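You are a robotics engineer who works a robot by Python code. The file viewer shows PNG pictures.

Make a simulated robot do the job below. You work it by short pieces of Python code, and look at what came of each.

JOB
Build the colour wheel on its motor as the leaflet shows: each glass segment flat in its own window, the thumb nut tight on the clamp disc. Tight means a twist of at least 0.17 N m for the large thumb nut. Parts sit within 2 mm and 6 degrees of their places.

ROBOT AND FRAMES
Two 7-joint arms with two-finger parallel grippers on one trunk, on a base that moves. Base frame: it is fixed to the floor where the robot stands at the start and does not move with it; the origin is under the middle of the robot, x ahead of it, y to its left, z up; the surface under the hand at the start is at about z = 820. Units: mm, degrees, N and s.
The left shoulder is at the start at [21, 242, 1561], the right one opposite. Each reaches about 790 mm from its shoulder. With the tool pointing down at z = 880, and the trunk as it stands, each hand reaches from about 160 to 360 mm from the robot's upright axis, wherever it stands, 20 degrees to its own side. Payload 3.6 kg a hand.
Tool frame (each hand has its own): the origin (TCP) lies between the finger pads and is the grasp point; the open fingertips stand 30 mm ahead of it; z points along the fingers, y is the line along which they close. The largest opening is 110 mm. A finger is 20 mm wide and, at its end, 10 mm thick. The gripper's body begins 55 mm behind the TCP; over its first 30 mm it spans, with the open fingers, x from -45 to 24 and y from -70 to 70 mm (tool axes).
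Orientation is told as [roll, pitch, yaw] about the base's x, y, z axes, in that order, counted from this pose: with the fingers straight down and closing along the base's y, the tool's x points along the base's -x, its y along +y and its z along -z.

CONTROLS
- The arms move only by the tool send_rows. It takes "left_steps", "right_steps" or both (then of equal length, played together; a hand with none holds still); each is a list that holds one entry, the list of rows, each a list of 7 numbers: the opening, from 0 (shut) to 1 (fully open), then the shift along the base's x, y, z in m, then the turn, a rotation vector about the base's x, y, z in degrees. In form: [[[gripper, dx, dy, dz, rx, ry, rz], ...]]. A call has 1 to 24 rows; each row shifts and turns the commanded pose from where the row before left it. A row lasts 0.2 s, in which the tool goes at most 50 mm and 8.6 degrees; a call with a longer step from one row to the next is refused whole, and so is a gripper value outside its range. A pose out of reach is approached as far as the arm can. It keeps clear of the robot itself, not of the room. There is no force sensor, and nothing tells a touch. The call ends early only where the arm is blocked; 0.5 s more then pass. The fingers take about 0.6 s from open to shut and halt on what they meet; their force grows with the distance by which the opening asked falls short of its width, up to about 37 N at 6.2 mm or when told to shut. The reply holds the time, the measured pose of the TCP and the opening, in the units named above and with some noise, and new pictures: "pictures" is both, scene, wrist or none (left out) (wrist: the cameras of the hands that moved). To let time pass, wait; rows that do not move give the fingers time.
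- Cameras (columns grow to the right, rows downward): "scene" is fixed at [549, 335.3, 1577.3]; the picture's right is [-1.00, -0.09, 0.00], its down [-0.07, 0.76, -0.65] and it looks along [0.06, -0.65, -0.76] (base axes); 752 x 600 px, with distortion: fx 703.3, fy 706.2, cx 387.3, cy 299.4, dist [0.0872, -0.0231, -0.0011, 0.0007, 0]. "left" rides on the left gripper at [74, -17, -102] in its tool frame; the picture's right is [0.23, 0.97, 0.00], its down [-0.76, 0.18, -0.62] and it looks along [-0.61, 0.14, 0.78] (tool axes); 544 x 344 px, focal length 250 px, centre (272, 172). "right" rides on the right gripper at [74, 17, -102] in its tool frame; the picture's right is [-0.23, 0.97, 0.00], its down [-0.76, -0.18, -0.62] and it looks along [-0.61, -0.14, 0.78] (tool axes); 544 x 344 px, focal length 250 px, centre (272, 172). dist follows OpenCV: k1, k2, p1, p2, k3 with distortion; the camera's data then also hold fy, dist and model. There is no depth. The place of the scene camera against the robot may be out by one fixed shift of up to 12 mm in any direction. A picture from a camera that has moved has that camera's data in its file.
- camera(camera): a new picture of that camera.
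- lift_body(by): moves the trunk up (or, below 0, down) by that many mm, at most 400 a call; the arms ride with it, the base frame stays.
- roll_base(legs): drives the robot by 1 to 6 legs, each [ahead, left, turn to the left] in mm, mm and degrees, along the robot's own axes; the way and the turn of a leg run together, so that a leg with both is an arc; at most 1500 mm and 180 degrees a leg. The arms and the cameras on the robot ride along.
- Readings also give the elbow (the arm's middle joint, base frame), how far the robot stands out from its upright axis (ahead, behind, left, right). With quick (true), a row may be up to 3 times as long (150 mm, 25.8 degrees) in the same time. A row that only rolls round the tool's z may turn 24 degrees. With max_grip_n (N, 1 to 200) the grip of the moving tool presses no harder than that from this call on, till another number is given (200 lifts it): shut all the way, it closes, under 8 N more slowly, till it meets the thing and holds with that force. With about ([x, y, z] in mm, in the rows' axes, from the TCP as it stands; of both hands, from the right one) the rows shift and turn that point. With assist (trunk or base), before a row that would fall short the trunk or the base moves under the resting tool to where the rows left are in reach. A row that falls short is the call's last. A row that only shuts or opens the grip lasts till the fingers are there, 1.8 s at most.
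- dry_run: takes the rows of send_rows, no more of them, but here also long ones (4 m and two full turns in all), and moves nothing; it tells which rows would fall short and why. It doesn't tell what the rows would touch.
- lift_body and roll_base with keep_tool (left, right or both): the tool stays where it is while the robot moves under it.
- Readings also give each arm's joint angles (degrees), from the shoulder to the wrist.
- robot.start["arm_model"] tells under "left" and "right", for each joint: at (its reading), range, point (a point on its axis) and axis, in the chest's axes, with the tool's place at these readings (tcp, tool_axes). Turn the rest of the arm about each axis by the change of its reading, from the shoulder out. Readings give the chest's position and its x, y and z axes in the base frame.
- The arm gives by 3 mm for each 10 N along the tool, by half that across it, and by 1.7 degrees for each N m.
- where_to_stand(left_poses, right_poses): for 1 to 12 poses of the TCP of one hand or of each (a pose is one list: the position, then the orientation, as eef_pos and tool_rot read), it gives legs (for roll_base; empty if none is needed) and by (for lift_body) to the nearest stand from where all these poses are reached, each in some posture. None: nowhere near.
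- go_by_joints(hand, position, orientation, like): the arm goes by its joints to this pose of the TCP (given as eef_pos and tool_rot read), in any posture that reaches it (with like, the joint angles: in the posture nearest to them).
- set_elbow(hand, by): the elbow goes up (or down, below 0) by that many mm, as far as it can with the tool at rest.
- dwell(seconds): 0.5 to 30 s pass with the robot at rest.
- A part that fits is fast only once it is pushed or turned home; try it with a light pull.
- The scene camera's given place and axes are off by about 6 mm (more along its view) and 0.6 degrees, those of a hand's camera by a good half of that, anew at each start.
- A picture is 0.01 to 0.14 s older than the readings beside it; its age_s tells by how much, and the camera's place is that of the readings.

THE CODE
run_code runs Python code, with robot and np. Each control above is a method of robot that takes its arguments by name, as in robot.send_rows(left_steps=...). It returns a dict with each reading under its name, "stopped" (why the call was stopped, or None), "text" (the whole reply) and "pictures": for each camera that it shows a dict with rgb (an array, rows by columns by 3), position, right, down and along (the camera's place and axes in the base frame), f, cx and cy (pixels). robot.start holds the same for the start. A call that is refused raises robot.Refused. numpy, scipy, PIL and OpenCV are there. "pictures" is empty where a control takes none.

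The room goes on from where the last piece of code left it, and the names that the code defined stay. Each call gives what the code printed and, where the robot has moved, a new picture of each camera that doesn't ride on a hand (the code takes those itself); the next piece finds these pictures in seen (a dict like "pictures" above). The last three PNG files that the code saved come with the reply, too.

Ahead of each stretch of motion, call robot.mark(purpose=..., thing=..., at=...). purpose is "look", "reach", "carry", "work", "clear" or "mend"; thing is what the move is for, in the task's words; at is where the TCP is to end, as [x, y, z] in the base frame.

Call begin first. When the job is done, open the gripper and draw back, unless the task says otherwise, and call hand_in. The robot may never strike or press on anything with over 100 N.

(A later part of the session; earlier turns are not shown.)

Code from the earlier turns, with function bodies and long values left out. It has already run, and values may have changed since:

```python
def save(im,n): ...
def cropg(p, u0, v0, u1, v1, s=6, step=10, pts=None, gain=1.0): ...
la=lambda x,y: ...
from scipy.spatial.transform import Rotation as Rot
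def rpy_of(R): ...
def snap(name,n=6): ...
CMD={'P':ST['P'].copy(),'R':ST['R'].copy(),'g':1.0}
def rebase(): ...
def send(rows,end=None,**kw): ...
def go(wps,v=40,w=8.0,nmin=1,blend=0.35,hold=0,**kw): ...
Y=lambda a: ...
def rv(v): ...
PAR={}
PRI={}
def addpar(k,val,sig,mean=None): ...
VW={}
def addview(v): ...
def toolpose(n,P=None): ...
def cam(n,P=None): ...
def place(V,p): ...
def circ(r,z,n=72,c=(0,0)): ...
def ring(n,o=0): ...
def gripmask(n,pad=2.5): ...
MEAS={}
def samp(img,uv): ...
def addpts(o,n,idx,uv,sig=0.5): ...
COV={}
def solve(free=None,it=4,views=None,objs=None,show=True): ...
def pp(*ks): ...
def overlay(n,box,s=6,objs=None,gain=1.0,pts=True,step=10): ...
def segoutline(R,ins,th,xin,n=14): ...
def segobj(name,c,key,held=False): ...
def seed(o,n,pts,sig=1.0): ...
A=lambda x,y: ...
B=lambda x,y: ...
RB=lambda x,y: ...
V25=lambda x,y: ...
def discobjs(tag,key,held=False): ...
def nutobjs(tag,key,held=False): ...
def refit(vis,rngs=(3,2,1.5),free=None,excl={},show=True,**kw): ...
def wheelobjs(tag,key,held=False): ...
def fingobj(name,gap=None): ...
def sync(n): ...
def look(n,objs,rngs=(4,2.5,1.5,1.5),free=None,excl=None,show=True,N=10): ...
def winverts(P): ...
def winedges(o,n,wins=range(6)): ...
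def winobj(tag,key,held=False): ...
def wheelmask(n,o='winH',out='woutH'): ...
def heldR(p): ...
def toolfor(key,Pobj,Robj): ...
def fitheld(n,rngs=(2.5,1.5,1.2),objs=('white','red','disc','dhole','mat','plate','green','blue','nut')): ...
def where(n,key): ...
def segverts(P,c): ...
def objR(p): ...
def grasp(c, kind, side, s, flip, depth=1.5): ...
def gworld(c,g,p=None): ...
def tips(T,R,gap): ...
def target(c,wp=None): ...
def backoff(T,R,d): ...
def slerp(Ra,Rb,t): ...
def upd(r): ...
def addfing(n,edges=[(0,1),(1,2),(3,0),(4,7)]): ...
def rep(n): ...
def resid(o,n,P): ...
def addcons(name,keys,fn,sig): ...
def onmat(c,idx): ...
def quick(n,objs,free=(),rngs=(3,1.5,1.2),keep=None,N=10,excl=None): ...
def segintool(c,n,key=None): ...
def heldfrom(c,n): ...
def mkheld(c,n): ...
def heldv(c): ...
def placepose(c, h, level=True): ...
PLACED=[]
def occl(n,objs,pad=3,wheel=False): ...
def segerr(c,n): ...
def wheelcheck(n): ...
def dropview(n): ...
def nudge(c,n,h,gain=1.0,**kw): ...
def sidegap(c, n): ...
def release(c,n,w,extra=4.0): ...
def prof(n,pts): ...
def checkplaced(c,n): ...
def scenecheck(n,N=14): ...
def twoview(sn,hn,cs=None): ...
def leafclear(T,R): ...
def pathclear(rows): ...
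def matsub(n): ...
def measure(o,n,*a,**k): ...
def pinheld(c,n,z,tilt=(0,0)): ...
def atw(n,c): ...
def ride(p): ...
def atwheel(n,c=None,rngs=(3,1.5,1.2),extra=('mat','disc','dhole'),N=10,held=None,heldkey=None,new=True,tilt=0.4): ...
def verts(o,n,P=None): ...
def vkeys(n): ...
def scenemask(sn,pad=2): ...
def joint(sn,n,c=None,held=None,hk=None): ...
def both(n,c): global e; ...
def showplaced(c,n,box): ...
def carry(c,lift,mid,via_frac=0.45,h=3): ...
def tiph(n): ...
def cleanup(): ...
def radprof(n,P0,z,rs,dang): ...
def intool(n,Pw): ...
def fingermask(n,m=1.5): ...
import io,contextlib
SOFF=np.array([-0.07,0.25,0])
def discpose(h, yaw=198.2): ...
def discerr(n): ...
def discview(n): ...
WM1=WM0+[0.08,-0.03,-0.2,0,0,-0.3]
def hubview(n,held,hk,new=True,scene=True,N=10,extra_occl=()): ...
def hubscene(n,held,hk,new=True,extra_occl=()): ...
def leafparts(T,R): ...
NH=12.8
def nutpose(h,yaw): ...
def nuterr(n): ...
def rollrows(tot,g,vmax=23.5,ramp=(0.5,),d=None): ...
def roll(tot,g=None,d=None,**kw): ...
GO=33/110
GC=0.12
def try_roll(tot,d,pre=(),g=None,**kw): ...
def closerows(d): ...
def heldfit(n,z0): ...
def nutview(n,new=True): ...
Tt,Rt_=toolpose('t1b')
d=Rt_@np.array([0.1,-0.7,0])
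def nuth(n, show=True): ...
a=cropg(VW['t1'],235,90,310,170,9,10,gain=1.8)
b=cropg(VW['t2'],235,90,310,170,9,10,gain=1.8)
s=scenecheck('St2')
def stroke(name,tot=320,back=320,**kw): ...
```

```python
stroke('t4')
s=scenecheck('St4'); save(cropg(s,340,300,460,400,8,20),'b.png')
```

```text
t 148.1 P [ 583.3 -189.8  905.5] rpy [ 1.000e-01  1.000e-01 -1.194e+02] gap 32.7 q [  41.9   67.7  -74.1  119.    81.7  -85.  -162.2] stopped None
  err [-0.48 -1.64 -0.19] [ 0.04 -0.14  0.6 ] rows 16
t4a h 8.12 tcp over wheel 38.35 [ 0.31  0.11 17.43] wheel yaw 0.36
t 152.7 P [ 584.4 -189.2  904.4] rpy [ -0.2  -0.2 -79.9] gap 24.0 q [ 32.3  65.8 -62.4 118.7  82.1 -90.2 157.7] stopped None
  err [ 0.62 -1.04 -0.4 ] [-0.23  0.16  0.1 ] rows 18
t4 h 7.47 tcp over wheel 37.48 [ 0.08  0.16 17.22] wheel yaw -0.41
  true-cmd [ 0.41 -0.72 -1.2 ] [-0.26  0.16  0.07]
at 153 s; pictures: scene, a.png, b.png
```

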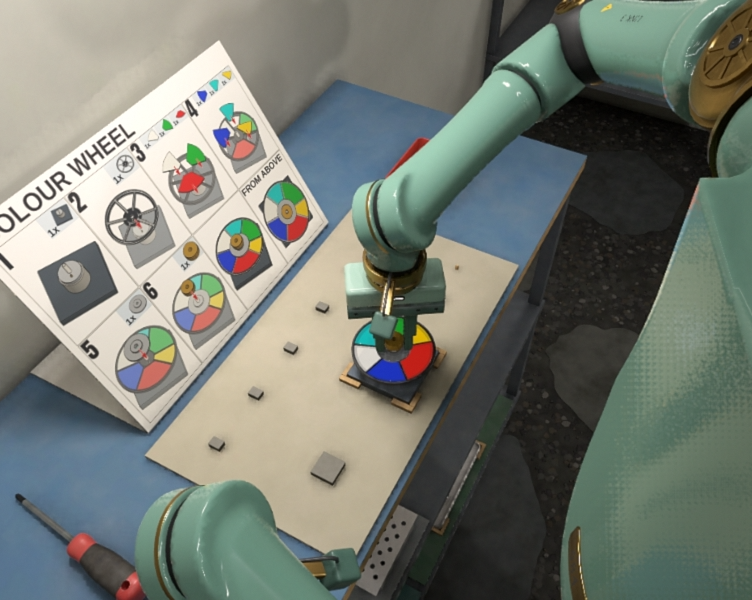

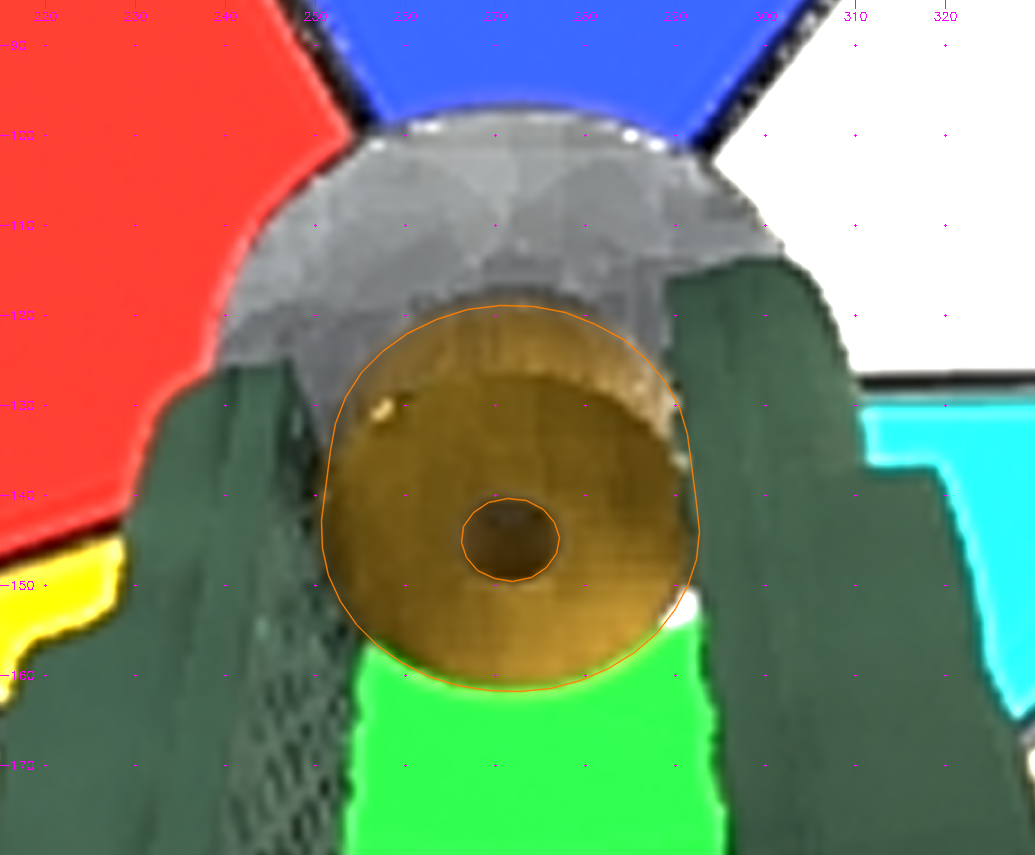

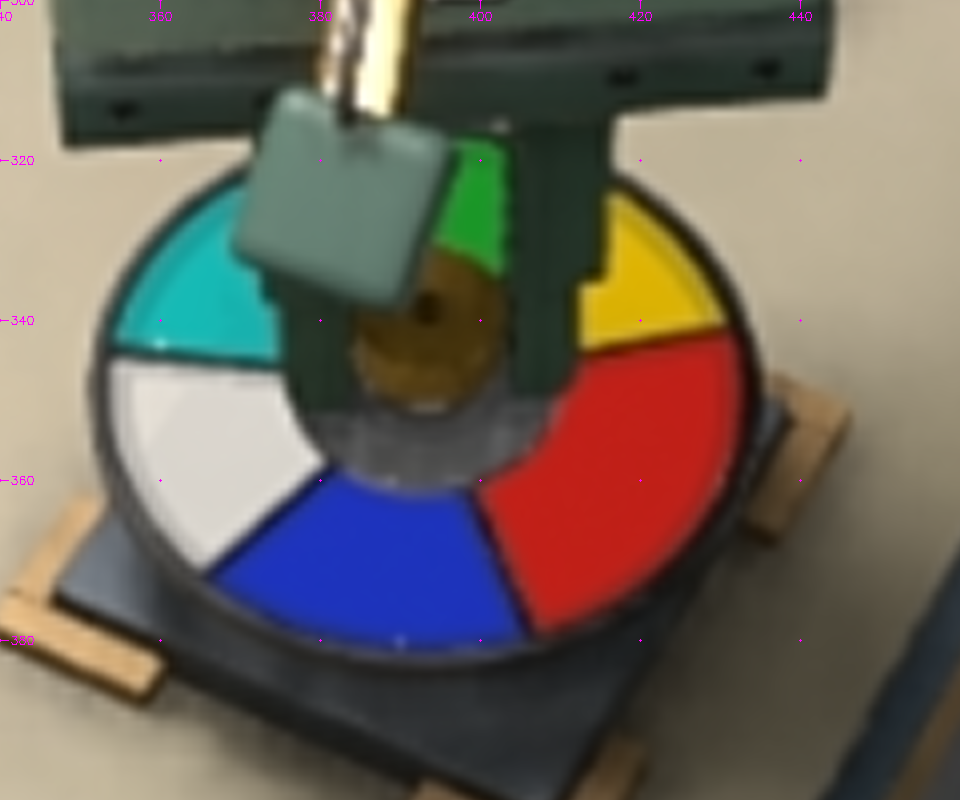

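```python
def lagview(name):
    v=snap(name,10); addview(v); nuth(name)
    T,R=toolpose(name); lag=Rot.from_matrix(R@CMD['R'].T).as_rotvec(degrees=True)
    print('  true-cmd',(T-CMD['P']).round(2),lag.round(2),'cmd yaw',round(rpy_of(CMD['R'])[2],1),'gap',VW[name]['gap'])
robot.mark(purpose='reach',thing='thumb nut',at=[float(x) for x in CMD['P']+[0,0,1.5]])
r=try_roll(320,[0,0,1.5],pre=[[GO,0,0,0,0,0,0]],g=GO)
lagview('t5a')
e=intool('t5a',PAR['nm']); Tt,Rt_=toolpose('t5a')
d=Rt_@np.array([e[0],e[1],0])*(0.6 if np.hypot(*e[:2])>0.6 else 0); d[2]=0
robot.mark(purpose='work',thing='thumb nut',at=[float(x) for x in CMD['P']+d+[0,0,-0.5]])
CMD['P']=CMD['P']+d
r=try_roll(-140,[0,0,-0.4],pre=closerows(d),g=GC,vmax=20)
lagview('t5b')
save(overlay('t5b',(215,85,330,180),9,objs=['nutP','nholeP'],gain=1.8,pts=False),'a.png')
```

```text
t 156.6 P [ 584.5 -189.6  906.1] rpy [-1.000e-01 -1.000e-01 -1.194e+02] gap 32.8 q [  41.6   67.5  -73.7  118.6   81.8  -85.1 -162.3] stopped None
  err [ 0.72 -1.44 -0.2 ] [-0.04  0.14  0.6 ] rows 16
t5a h 7.11 tcp over wheel 38.55 [-0.15 -0.12 18.64] wheel yaw -0.17
  true-cmd [ 0.73 -0.62 -1.62] [-0.05  0.09  0.43] cmd yaw -120.0 gap 32.8
t 159.9 P [ 584.5 -190.1  905.9] rpy [-1.000e-01  1.000e-01  1.002e+02] gap 24.4 q [ 37.2  66.9 -68.5 118.7  81.7 -87.1 -22.3] stopped None
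  err [ 0.72 -1.94 -0.  ] [-0.08 -0.12  0.2 ] rows 11
t5b h 6.59 tcp over wheel 38.32 [-0.41  0.04 18.92] wheel yaw -0.57
  true-cmd [ 0.6  -1.08 -1.48] [-0.17 -0.04  0.06] cmd yaw 100.0 gap 24.4
at 160 s; pictures: scene, a.png
```

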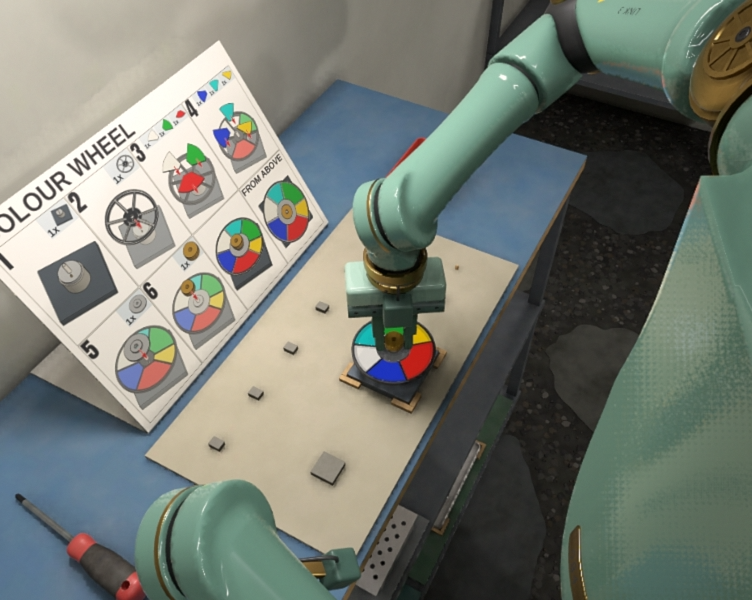

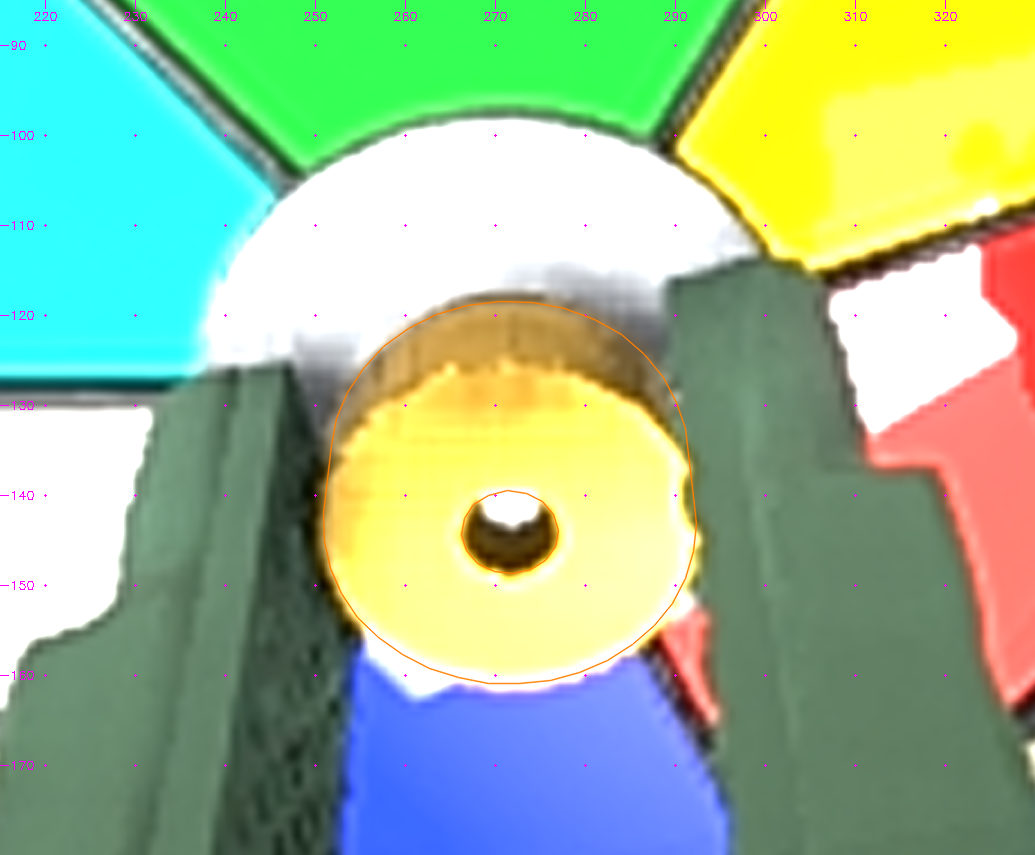

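```python
r=try_roll(-60,[0,0,-0.1],g=GC,vmax=12)
lagview('t5c')
save(overlay('t5c',(215,85,330,180),9,objs=['nutP','nholeP'],gain=1.3,pts=False),'a.png')
s=scenecheck('St5c'); save(cropg(s,340,300,460,400,8,20),'b.png')
```

```text
t 161.4 P [ 584.5 -189.6  906. ] rpy [ 0.  -0.1 40.3] gap 24.3 q [ 35.2  66.7 -66.2 118.7  81.7 -87.7  37.4] stopped None
  err [ 0.72 -1.44  0.2 ] [ 0.06 -0.08  0.3 ] rows 6
t5c h 6.04 tcp over wheel 38.43 [ 0.04  0.07 19.6 ] wheel yaw -0.76
  true-cmd [ 0.48 -0.75 -1.27] [ 0.01 -0.27  0.22] cmd yaw 40.0 gap 24.3
at 161 s; pictures: scene, a.png, b.png
```

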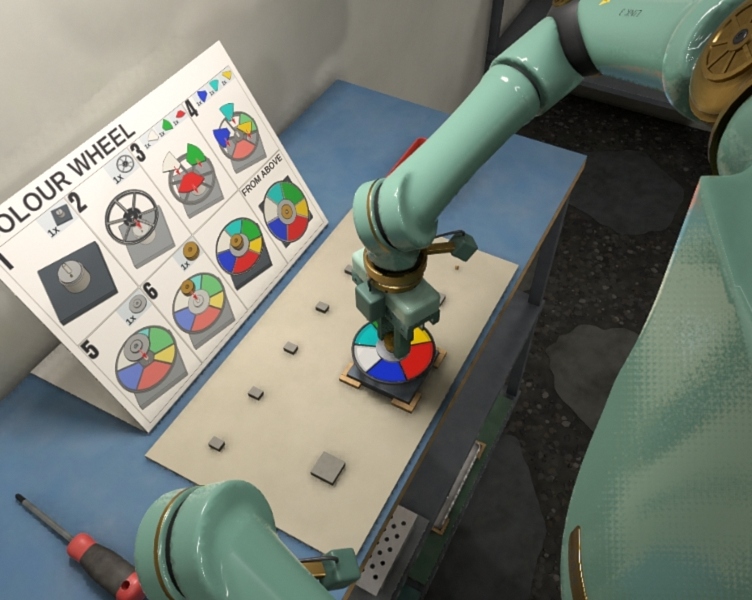

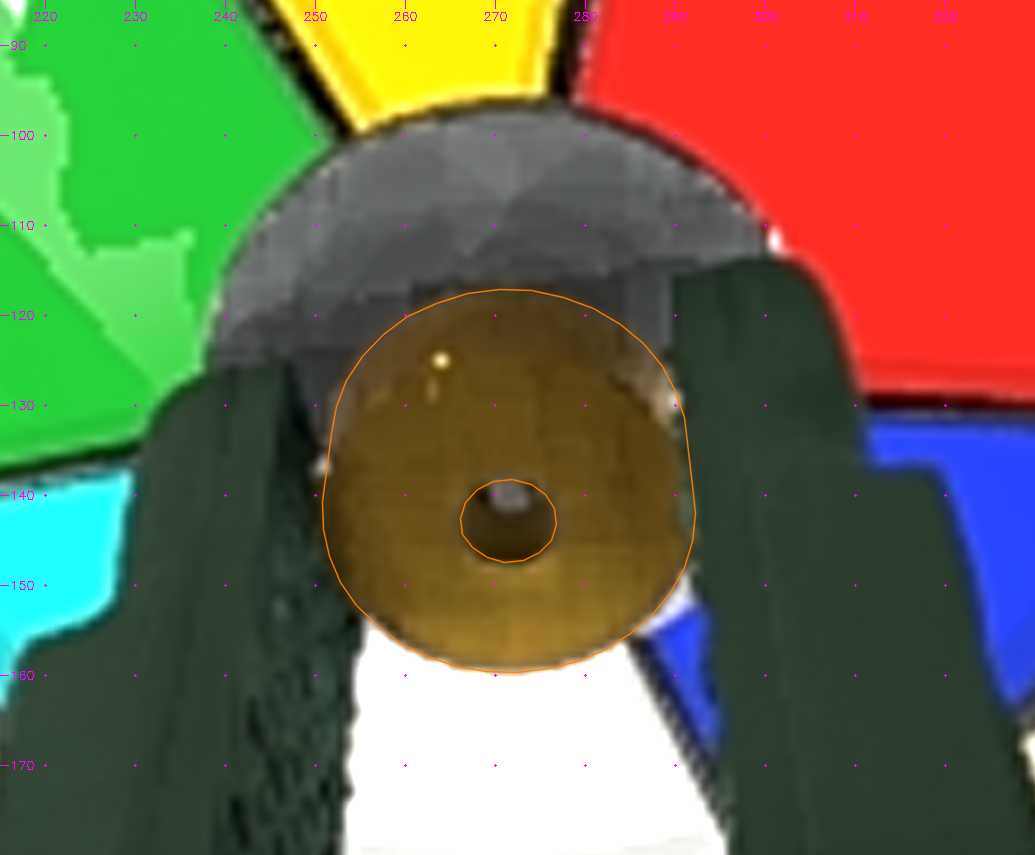

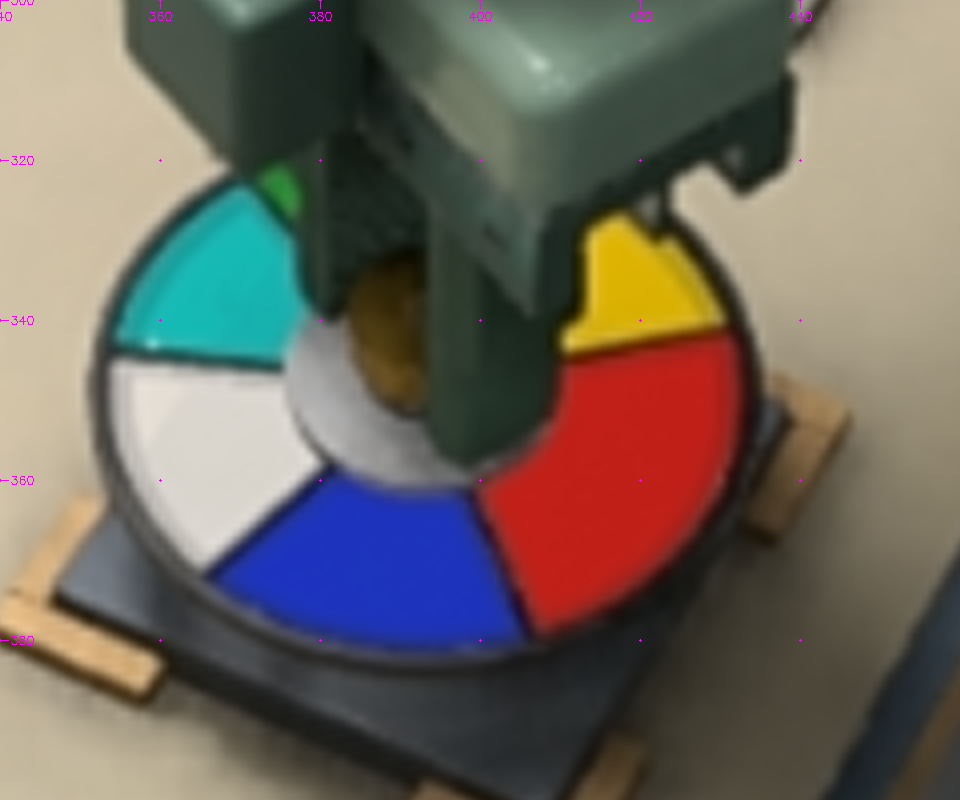

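```python
r=try_roll(-50,[0,0,0],g=GC,vmax=10)
lagview('t5d')
save(overlay('t5d',(215,85,330,180),9,objs=['nutP','nholeP'],gain=1.3,pts=False),'a.png')
s=scenecheck('St5d'); save(cropg(s,340,300,460,400,8,20),'b.png')
```

```text
t 162.8 P [ 584.1 -189.5  905.7] rpy [-0.2 -0.3 -9.4] gap 23.7 q [ 33.7  66.2 -64.4 118.9  81.4 -89.   87.7] stopped None
  err [ 0.32 -1.34 -0.1 ] [-0.25 -0.26  0.6 ] rows 6
t5d h 6.42 tcp over wheel 38.17 [-0.37  0.06 18.95] wheel yaw -0.71
  true-cmd [ 0.04 -0.62 -1.56] [-0.28 -0.21  0.26] cmd yaw -10.0 gap 23.7
at 163 s; pictures: scene, a.png, b.png
```

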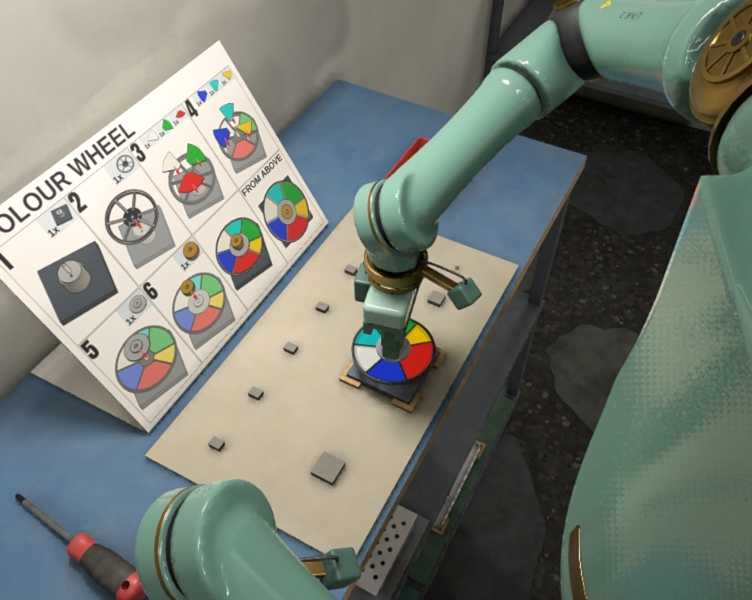

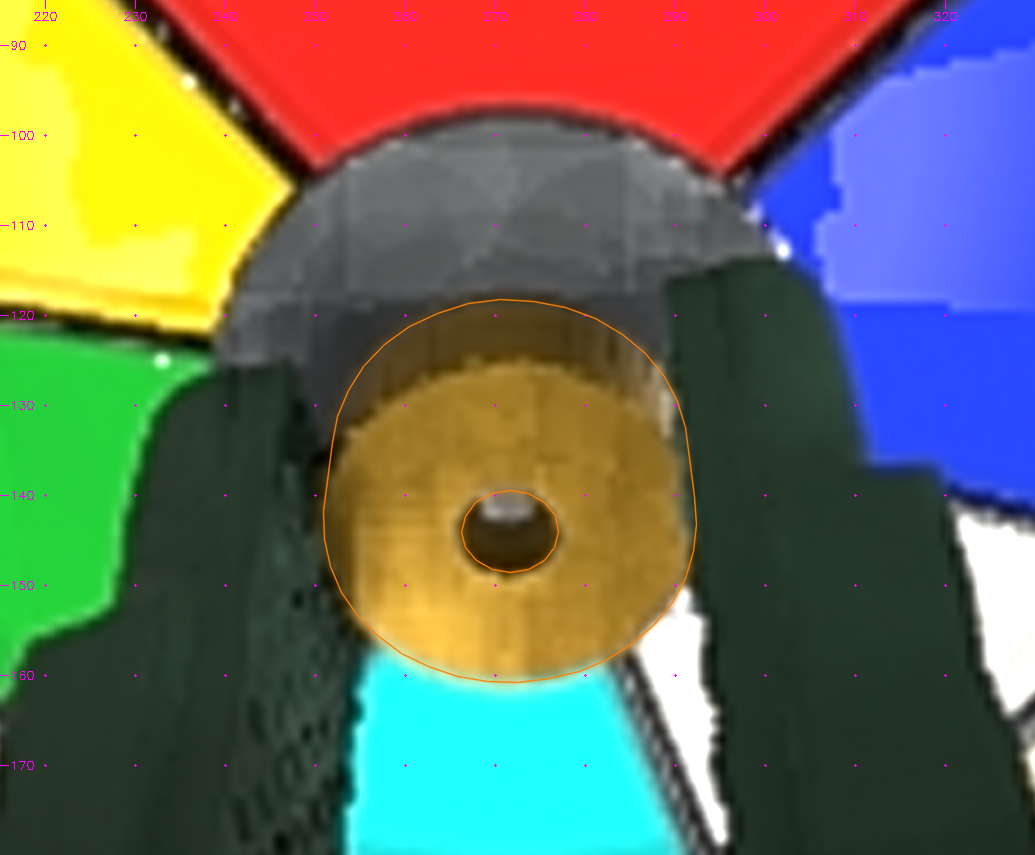

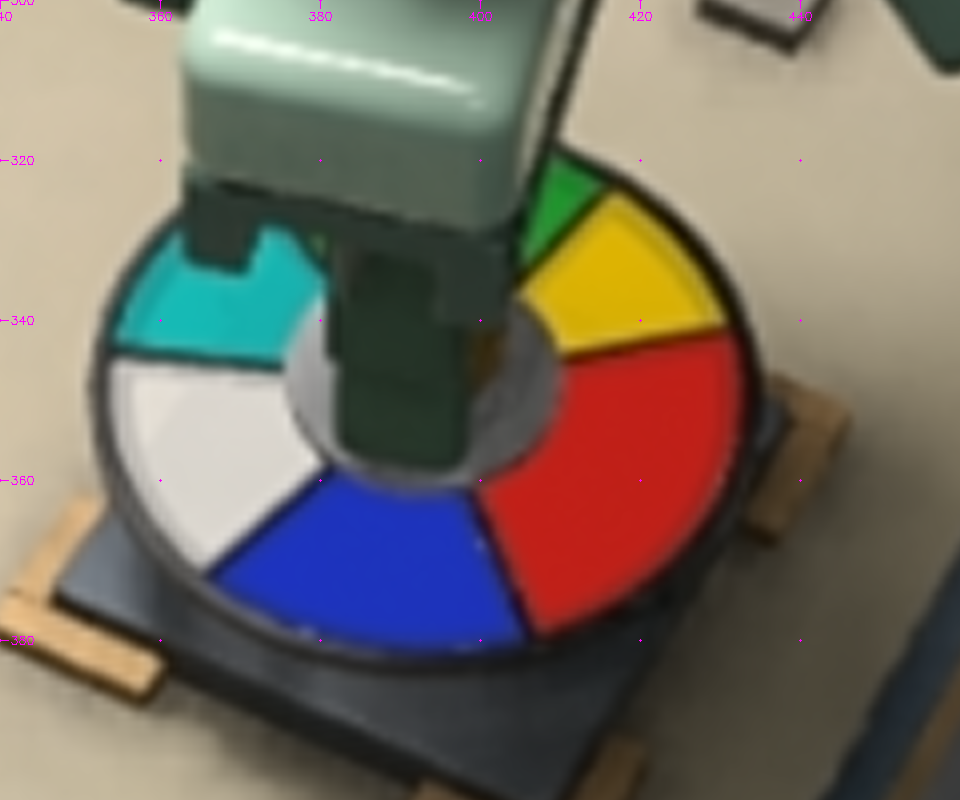

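```python
for i in range(4):
    r_=robot.camera(camera='right'); print({k:v for k,v in r_.items() if k not in('pictures','text') and ('right' in k or 'time' in k)})
print(r_['text'])
ims=[cropg(VW[n],248,112,294,136,20,1000,gain=gn) for n,gn in (('t4',2.2),('t5b',1.3),('t5c',3),('t5d',2.5))]
save(np.vstack([np.hstack(ims[:2]),np.hstack(ims[2:])]),'a.png')
```

```text
{}
{}
{}
{}
taken
at 163 s; pictures: a.png
```

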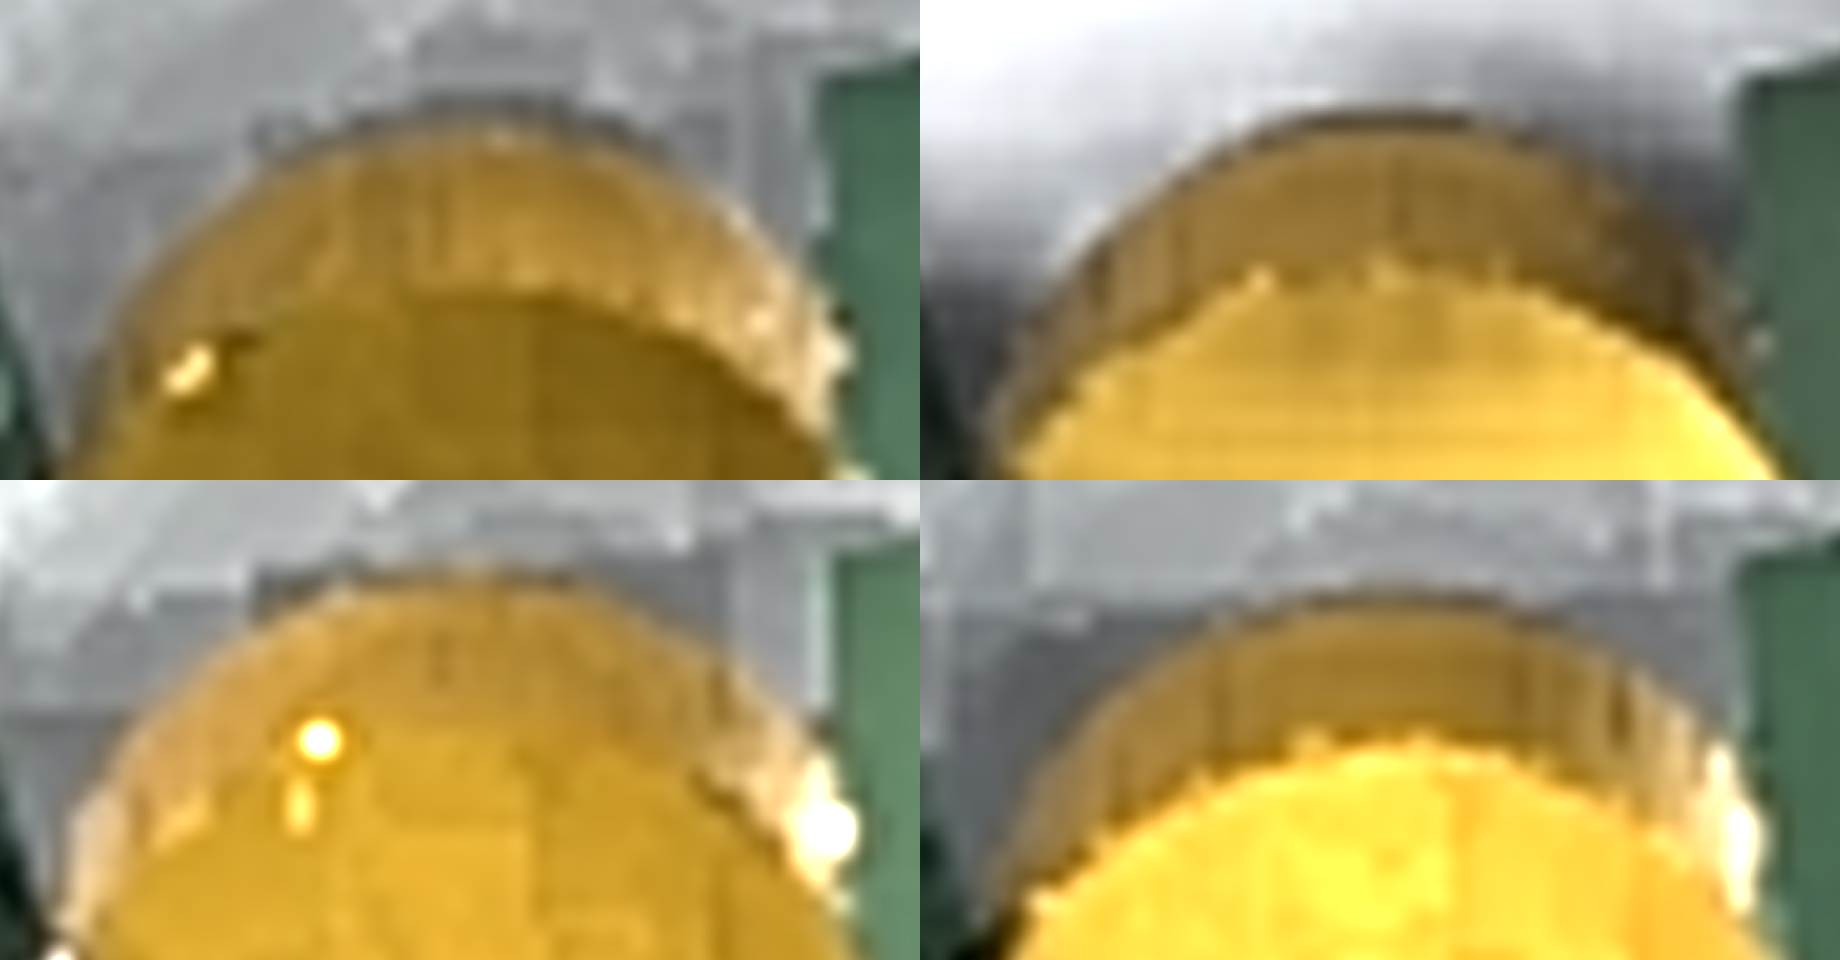

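```python
CY={'n_in2':240,'t1':-80,'t1b':240,'t2':-80,'t3a':240,'t3':-80,'t4a':240,'t4':-80,'t5a':240,'t5b':100,'t5c':40,'t5d':-10}
def truelag(n,cy):
    for k in [k for k in MEAS if k[0].endswith('M') or k[1]==n or k[0]=='nutP']: del MEAS[k]
    pri=PRI['v_'+n]; PRI['v_'+n]=(np.zeros(6),np.array([.08,.08,.5,.7,.7,.7]))
    PAR['wm'][:]=WM1; PRI['wm']=(WM1.copy(),np.array([1.0,1.0,.15,.15,.15,3]))
    for rng in (3,1.5,1.2):
        k1=occl(n,['nutP','discP']); k2=occl(n,['woutM'],4)
        measure('woutM',n,rng,keep=k1)
        for p in PLACED: measure(p+'M',n,rng,keep=k1,sig=0.45)
        measure('mat',n,rng,keep=k2)
        solve(it=2,free=['v_'+n,'wm']+(['d_'+p for p in PLACED]+['bm_'+p for p in PLACED] if rng!=3 else []),views=[n],show=False)
    T,R=toolpose(n); lag=Rot.from_matrix(R@Y(cy).T).as_rotvec(degrees=True)[2]
    l0=Rot.from_matrix(VW[n]['Rn']@Y(cy).T).as_rotvec(degrees=True)[2]; l1=Rot.from_matrix(VW[n]['Rt']@Y(cy).T).as_rotvec(degrees=True)[2]
    nm=len(MEAS.get(('mat@'+n,n),{'Q':[]})['Q'])
    print(n,'yaw',cy,'lag seen %.2f +-%.2f'%(lag,COV['v_'+n][2]),'camera data %.2f reading %.2f'%(l0,l1),'wheel',(PAR['wm']-WM1)[[0,1,5]].round(2),'mat pts',nm)
    PRI['v_'+n]=pri; return lag
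for n,cy in CY.items(): truelag(n,cy)
```

```text
n_in2 yaw 240 lag seen 0.36 +-0.07 camera data 0.33 reading 0.40 wheel [-0.16 -0.41 -0.14] mat pts 137
t1 yaw -80 lag seen 0.49 +-0.05 camera data 0.26 reading 0.30 wheel [ 0.02 -0.48 -0.18] mat pts 197
t1b yaw 240 lag seen 0.54 +-0.07 camera data 0.55 reading 0.60 wheel [-0.15 -0.73 -0.1 ] mat pts 134
t2 yaw -80 lag seen 0.28 +-0.05 camera data 0.02 reading 0.20 wheel [-0.06 -0.63 -0.25] mat pts 195
t3a yaw 240 lag seen 0.31 +-0.07 camera data 0.42 reading 0.50 wheel [ 0.17 -0.08 -0.12] mat pts 131
t3 yaw -80 lag seen 0.23 +-0.05 camera data 0.10 reading 0.10 wheel [ 0.08 -0.36 -0.2 ] mat pts 192
t4a yaw 240 lag seen 0.05 +-0.07 camera data 0.52 reading 0.60 wheel [-0.03 -0.2  -0.09] mat pts 124
t4 yaw -80 lag seen 0.37 +-0.05 camera data 0.06 reading 0.10 wheel [ 0.07 -0.37 -0.12] mat pts 191
t5a yaw 240 lag seen 0.45 +-0.07 camera data 0.43 reading 0.60 wheel [-0.14 -0.69 -0.15] mat pts 127
t5b yaw 100 lag seen 0.46 +-0.05 camera data 0.05 reading 0.20 wheel [ 0.22 -0.15 -0.17] mat pts 178
t5c yaw 40 lag seen 0.87 +-0.05 camera data 0.22 reading 0.30 wheel [-0.01 -0.6  -0.14] mat pts 219
t5d yaw -10 lag seen 0.61 +-0.15 camera data 0.26 reading 0.60 wheel [ 0.39 -0.72 -0.38] mat pts 53
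at 163 s; pictures: none, as the robot has not moved
```

```python
r=try_roll(-25,[0,0,0],pre=[[GC,0,0,0,0,0,0]]*2,g=GC,vmax=6.5,max_grip_n=22)
v=snap('t5e',10); addview(v); nuth('t5e'); truelag('t5e',-35)
ims=[cropg(VW[n],248,112,294,136,20,1000,gain=gn) for n,gn in (('t5d',2.5),('t5e',2.5))]
save(np.vstack(ims),'a.png')
save(overlay('t5e',(0,0,544,344),2,objs=['mat@t5e','woutM'],gain=1.0,pts=True,step=50),'c.png')
s=scenecheck('St5e'); save(cropg(s,340,300,460,400,8,20),'b.png')
```

```text
t 164.5 P [ 583.2 -189.3  904.3] rpy [ -0.1  -0.4 -34.5] gap 24.2 q [ 32.8  66.1 -63.4 118.8  81.4 -89.1 112.2] stopped None
  err [-0.58 -1.14 -1.5 ] [-0.31 -0.27  0.5 ] rows 7
t5e h 6.53 tcp over wheel 37.79 [-0.22  0.14 18.45] wheel yaw -0.96
t5e yaw -35 lag seen 0.90 +-0.04 camera data 0.41 reading 0.50 wheel [ 0.25 -0.34 -0.53] mat pts 207
at 165 s; pictures: scene, a.png, c.png, b.png
```

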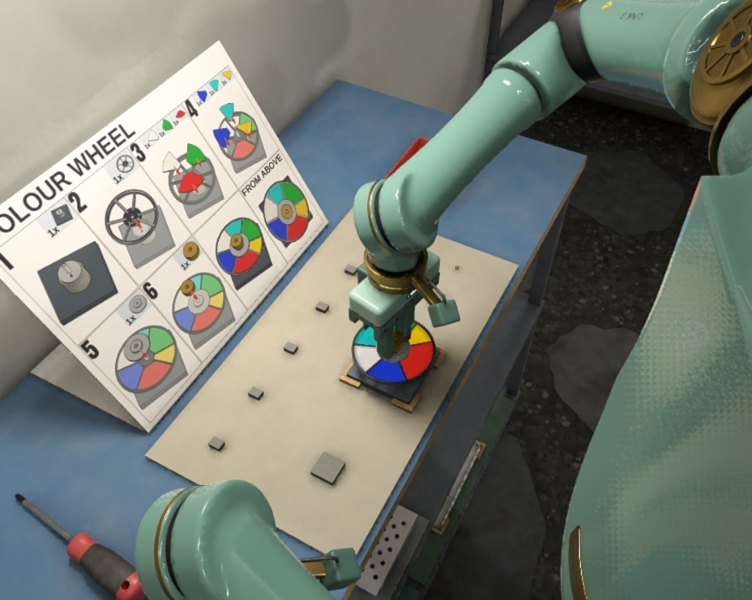

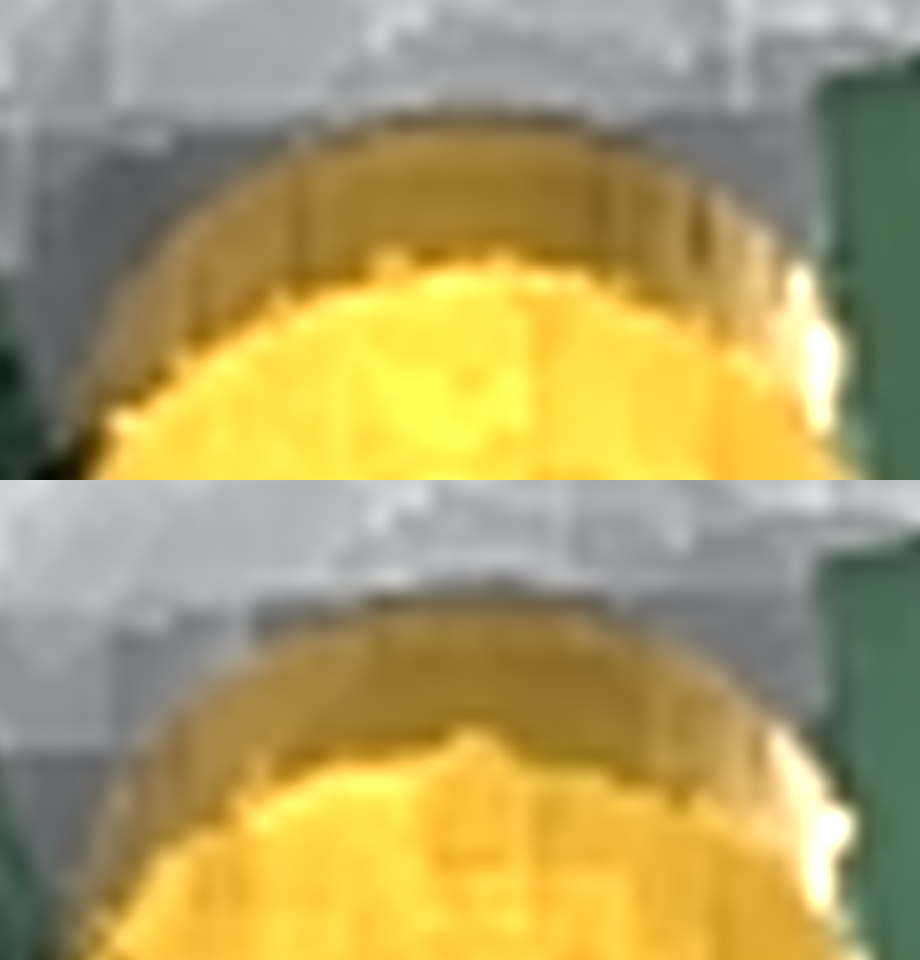

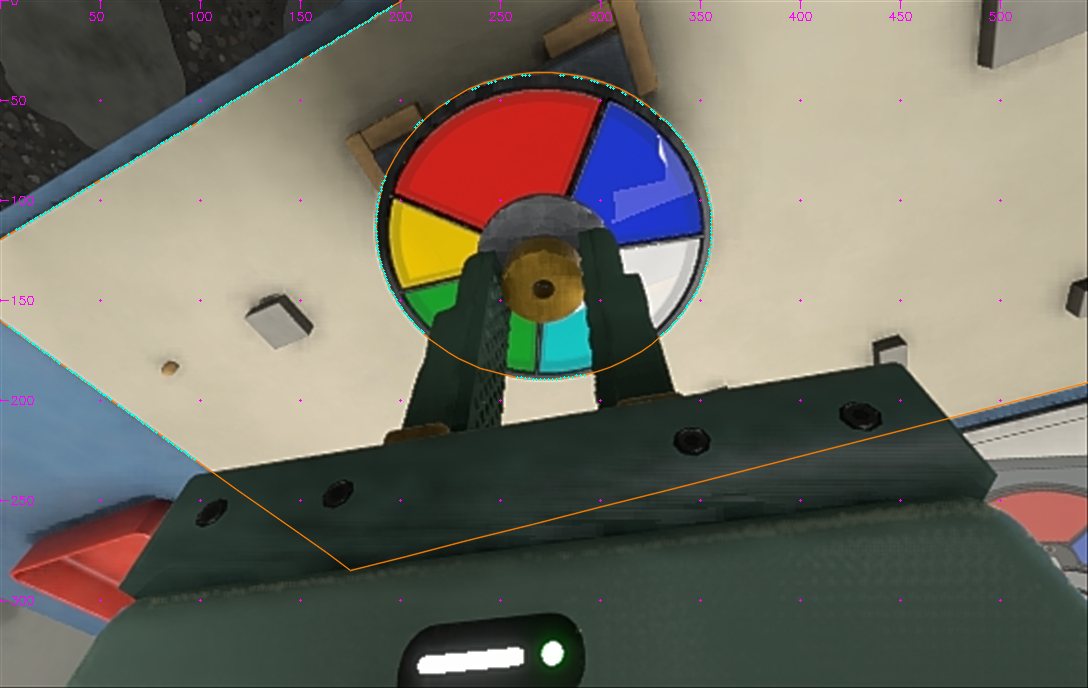

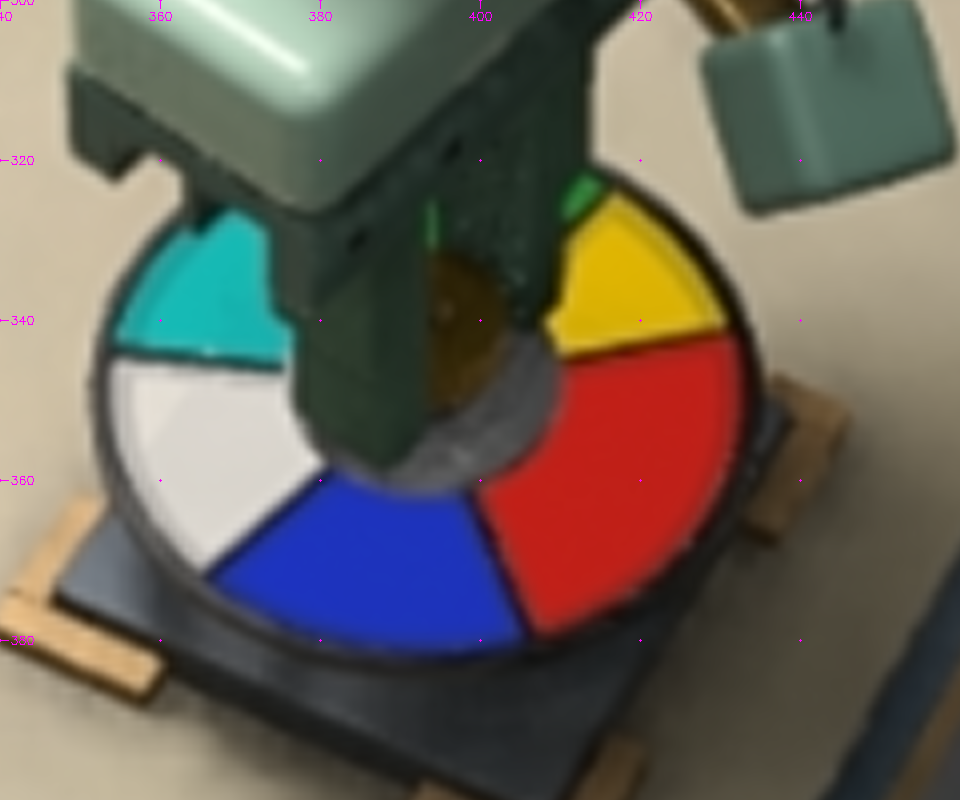

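```python
def hidden(n):
    for k in [k for k in MEAS if k[1]==n]: MEAS.pop(k)
    pri=PRI['v_'+n]; old=PAR['v_'+n].copy(); PRI['v_'+n]=(np.zeros(6),np.array([.08,.08,.5,.7,.7,.7]))
    for rng in (3,1.5,1.2):
        k2=occl(n,['woutM'],4) if np.hypot(*(VW[n]['T'][:2]-WM1[:2]))<70 else None
        measure('mat',n,rng,keep=k2)
        solve(it=2,free=['v_'+n],views=[n],show=False)
    o=(rpy_of(VW[n]['Rn'])[2]%360,PAR['v_'+n][2],COV['v_'+n][2],len(MEAS.get(('mat@'+n,n),{'Q':[]})['Q']))
    PRI['v_'+n]=pri; PAR['v_'+n][:]=old
    return o
PAR['wm'][:]=WM1
for n in ['m_hi','m_lo','m_rel','wh_over','wh_rel','g_over','g_rel','r_over','r_down','r_rel','b_over','b_rel','c_over','c_rel','y_p1','y_rel','d_over','n_over','t1','t2','t3','t4','t5b','t5c','t5d','t5e']:
    try:
        o=hidden(n); print(n,'yaw %.0f hidden %.2f +-%.2f pts %d'%o)
    except Exception as ex: print(n,'ERR',ex)
```

```text
m_hi yaw 336 hidden -0.08 +-0.05 pts 277
m_lo yaw 335 hidden 0.04 +-0.05 pts 168
m_rel yaw 336 hidden 0.01 +-0.05 pts 157
wh_over yaw 359 hidden -0.15 +-0.20 pts 76
wh_rel yaw 359 hidden 0.21 +-0.22 pts 64
g_over yaw 8 hidden 0.04 +-0.13 pts 105
g_rel yaw 8 hidden 0.11 +-0.13 pts 101
r_over yaw 67 hidden -0.06 +-0.08 pts 166
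r_down yaw 67 hidden -0.07 +-0.08 pts 162
r_rel yaw 67 hidden -0.10 +-0.09 pts 152
b_over yaw 233 hidden 0.09 +-0.08 pts 112
b_rel yaw 233 hidden 0.07 +-0.08 pts 110
c_over yaw 178 hidden -0.02 +-0.11 pts 121
c_rel yaw 178 hidden -0.03 +-0.11 pts 117
y_p1 yaw 198 hidden 0.09 +-0.07 pts 158
y_rel yaw 198 hidden 0.07 +-0.07 pts 155
d_over yaw 198 hidden 0.05 +-0.09 pts 143
n_over yaw 240 hidden -0.00 +-0.08 pts 153
t1 yaw 280 hidden 0.24 +-0.05 pts 197
t2 yaw 280 hidden 0.27 +-0.05 pts 196
t3 yaw 280 hidden 0.13 +-0.05 pts 193
t4 yaw 280 hidden 0.31 +-0.05 pts 190
t5b yaw 100 hidden 0.43 +-0.06 pts 178
t5c yaw 40 hidden 0.66 +-0.05 pts 219
t5d yaw 350 hidden 0.34 +-0.15 pts 53
t5e yaw 325 hidden 0.49 +-0.04 pts 207
at 165 s; pictures: none, as the robot has not moved
```

```python
r=try_roll(-22,[0,0,0],pre=[[GC,0,0,0,0,0,0]]*2,g=GC,vmax=6.0,max_grip_n=30)
v=snap('t5f',10); addview(v); nuth('t5f'); truelag('t5f',-57)
ims=[cropg(VW[n],248,112,294,136,20,1000,gain=gn) for n,gn in (('t5e',2.0),('t5f',2.0))]
save(np.vstack(ims),'a.png')
s=scenecheck('St5f'); save(cropg(s,340,300,460,400,8,20),'b.png')
```

```text
t 166.4 P [ 583.6 -189.6  904. ] rpy [  0.    0.2 -56.5] gap 23.7 q [ 32.2  65.9 -62.5 118.4  82.1 -89.3 133.6] stopped None
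  err [-0.18 -1.44 -1.8 ] [0.17 0.11 0.5 ] rows 7
t5f h 7.04 tcp over wheel 37.56 [ 0.2   0.12 17.72] wheel yaw -0.64
t5f yaw -57 lag seen 0.71 +-0.03 camera data 0.48 reading 0.50 wheel [ 0.29  0.19 -0.42] mat pts 193
at 166 s; pictures: scene, a.png, b.png
```

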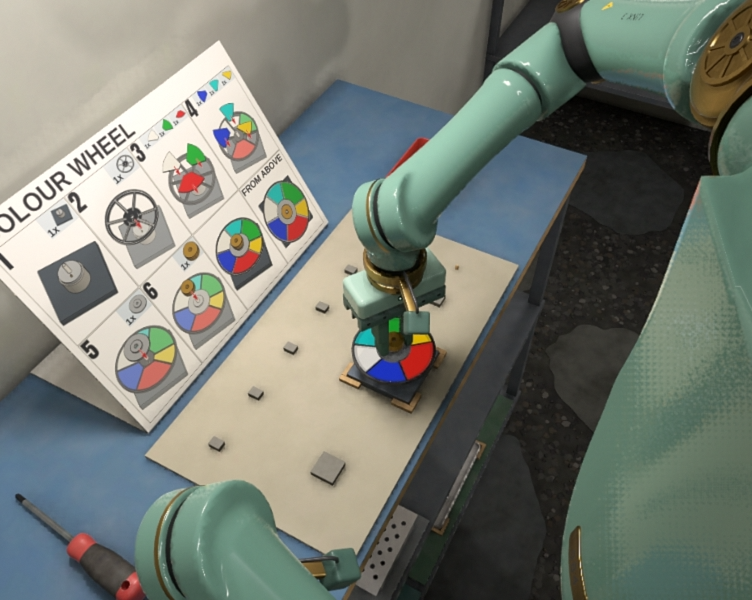

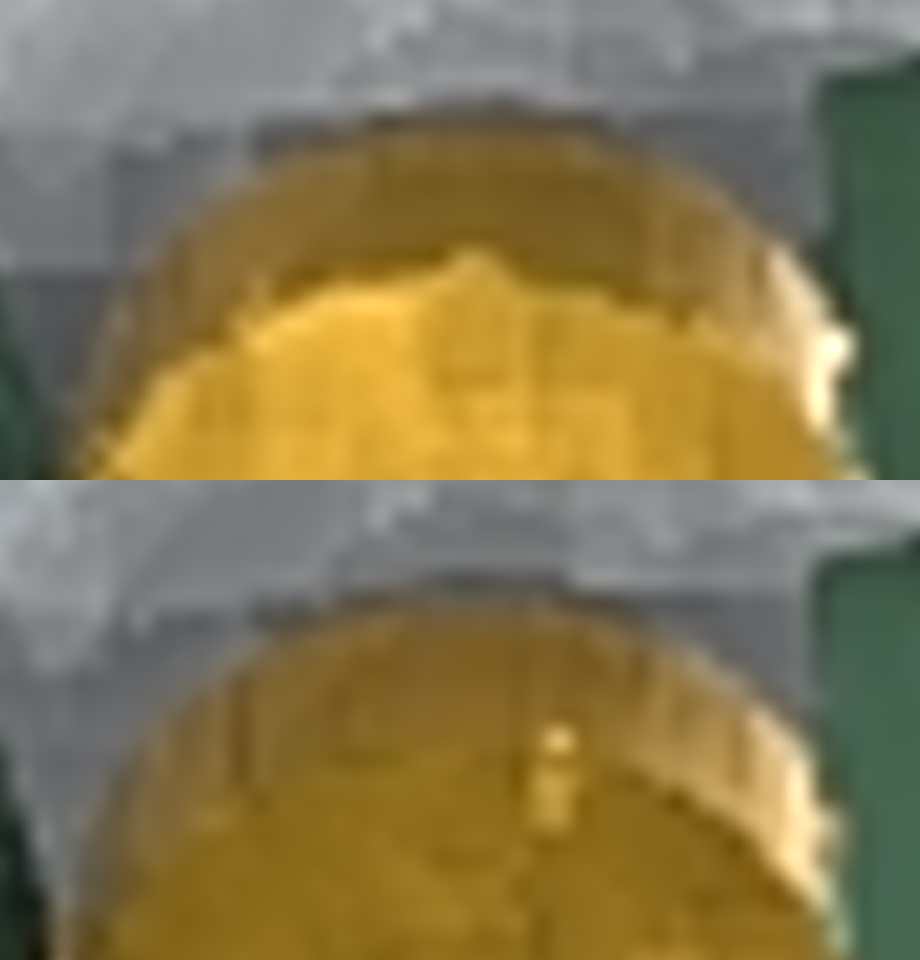

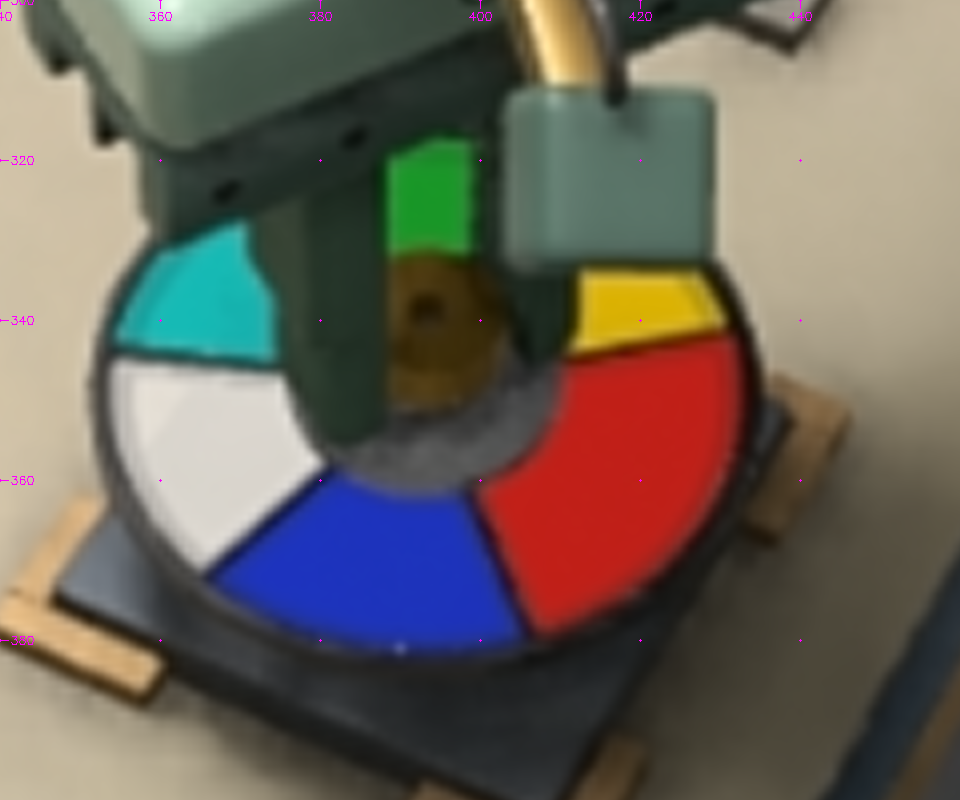

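```python
r=try_roll(-23,[0,0,0],pre=[[0,0,0,0,0,0,0]]*2,g=0.0,vmax=6.0,max_grip_n=200)
v=snap('t5g',10); addview(v); nuth('t5g'); truelag('t5g',-80)
ims=[cropg(VW[n],248,112,294,166,14,1000,gain=gn) for n,gn in (('t4',2.0),('t5g',2.0))]
save(np.hstack(ims),'a.png')
s=scenecheck('St5g'); save(cropg(s,340,300,460,400,8,20),'b.png')
```

```text
t 168.7 P [ 583.4 -188.9  904.1] rpy [ -0.1   0.3 -79.7] gap 23.4 q [ 31.5  65.7 -61.6 118.5  82.  -89.7 157. ] stopped None
  err [-0.38 -0.74 -1.7 ] [0.28 0.15 0.3 ] rows 7
t5g h 7.10 tcp over wheel 37.54 [-0.37  0.18 17.64] wheel yaw -0.37
t5g yaw -80 lag seen 0.20 +-0.05 camera data 0.22 reading 0.30 wheel [-0.2  -0.5  -0.41] mat pts 191
at 169 s; pictures: scene, a.png, b.png
```

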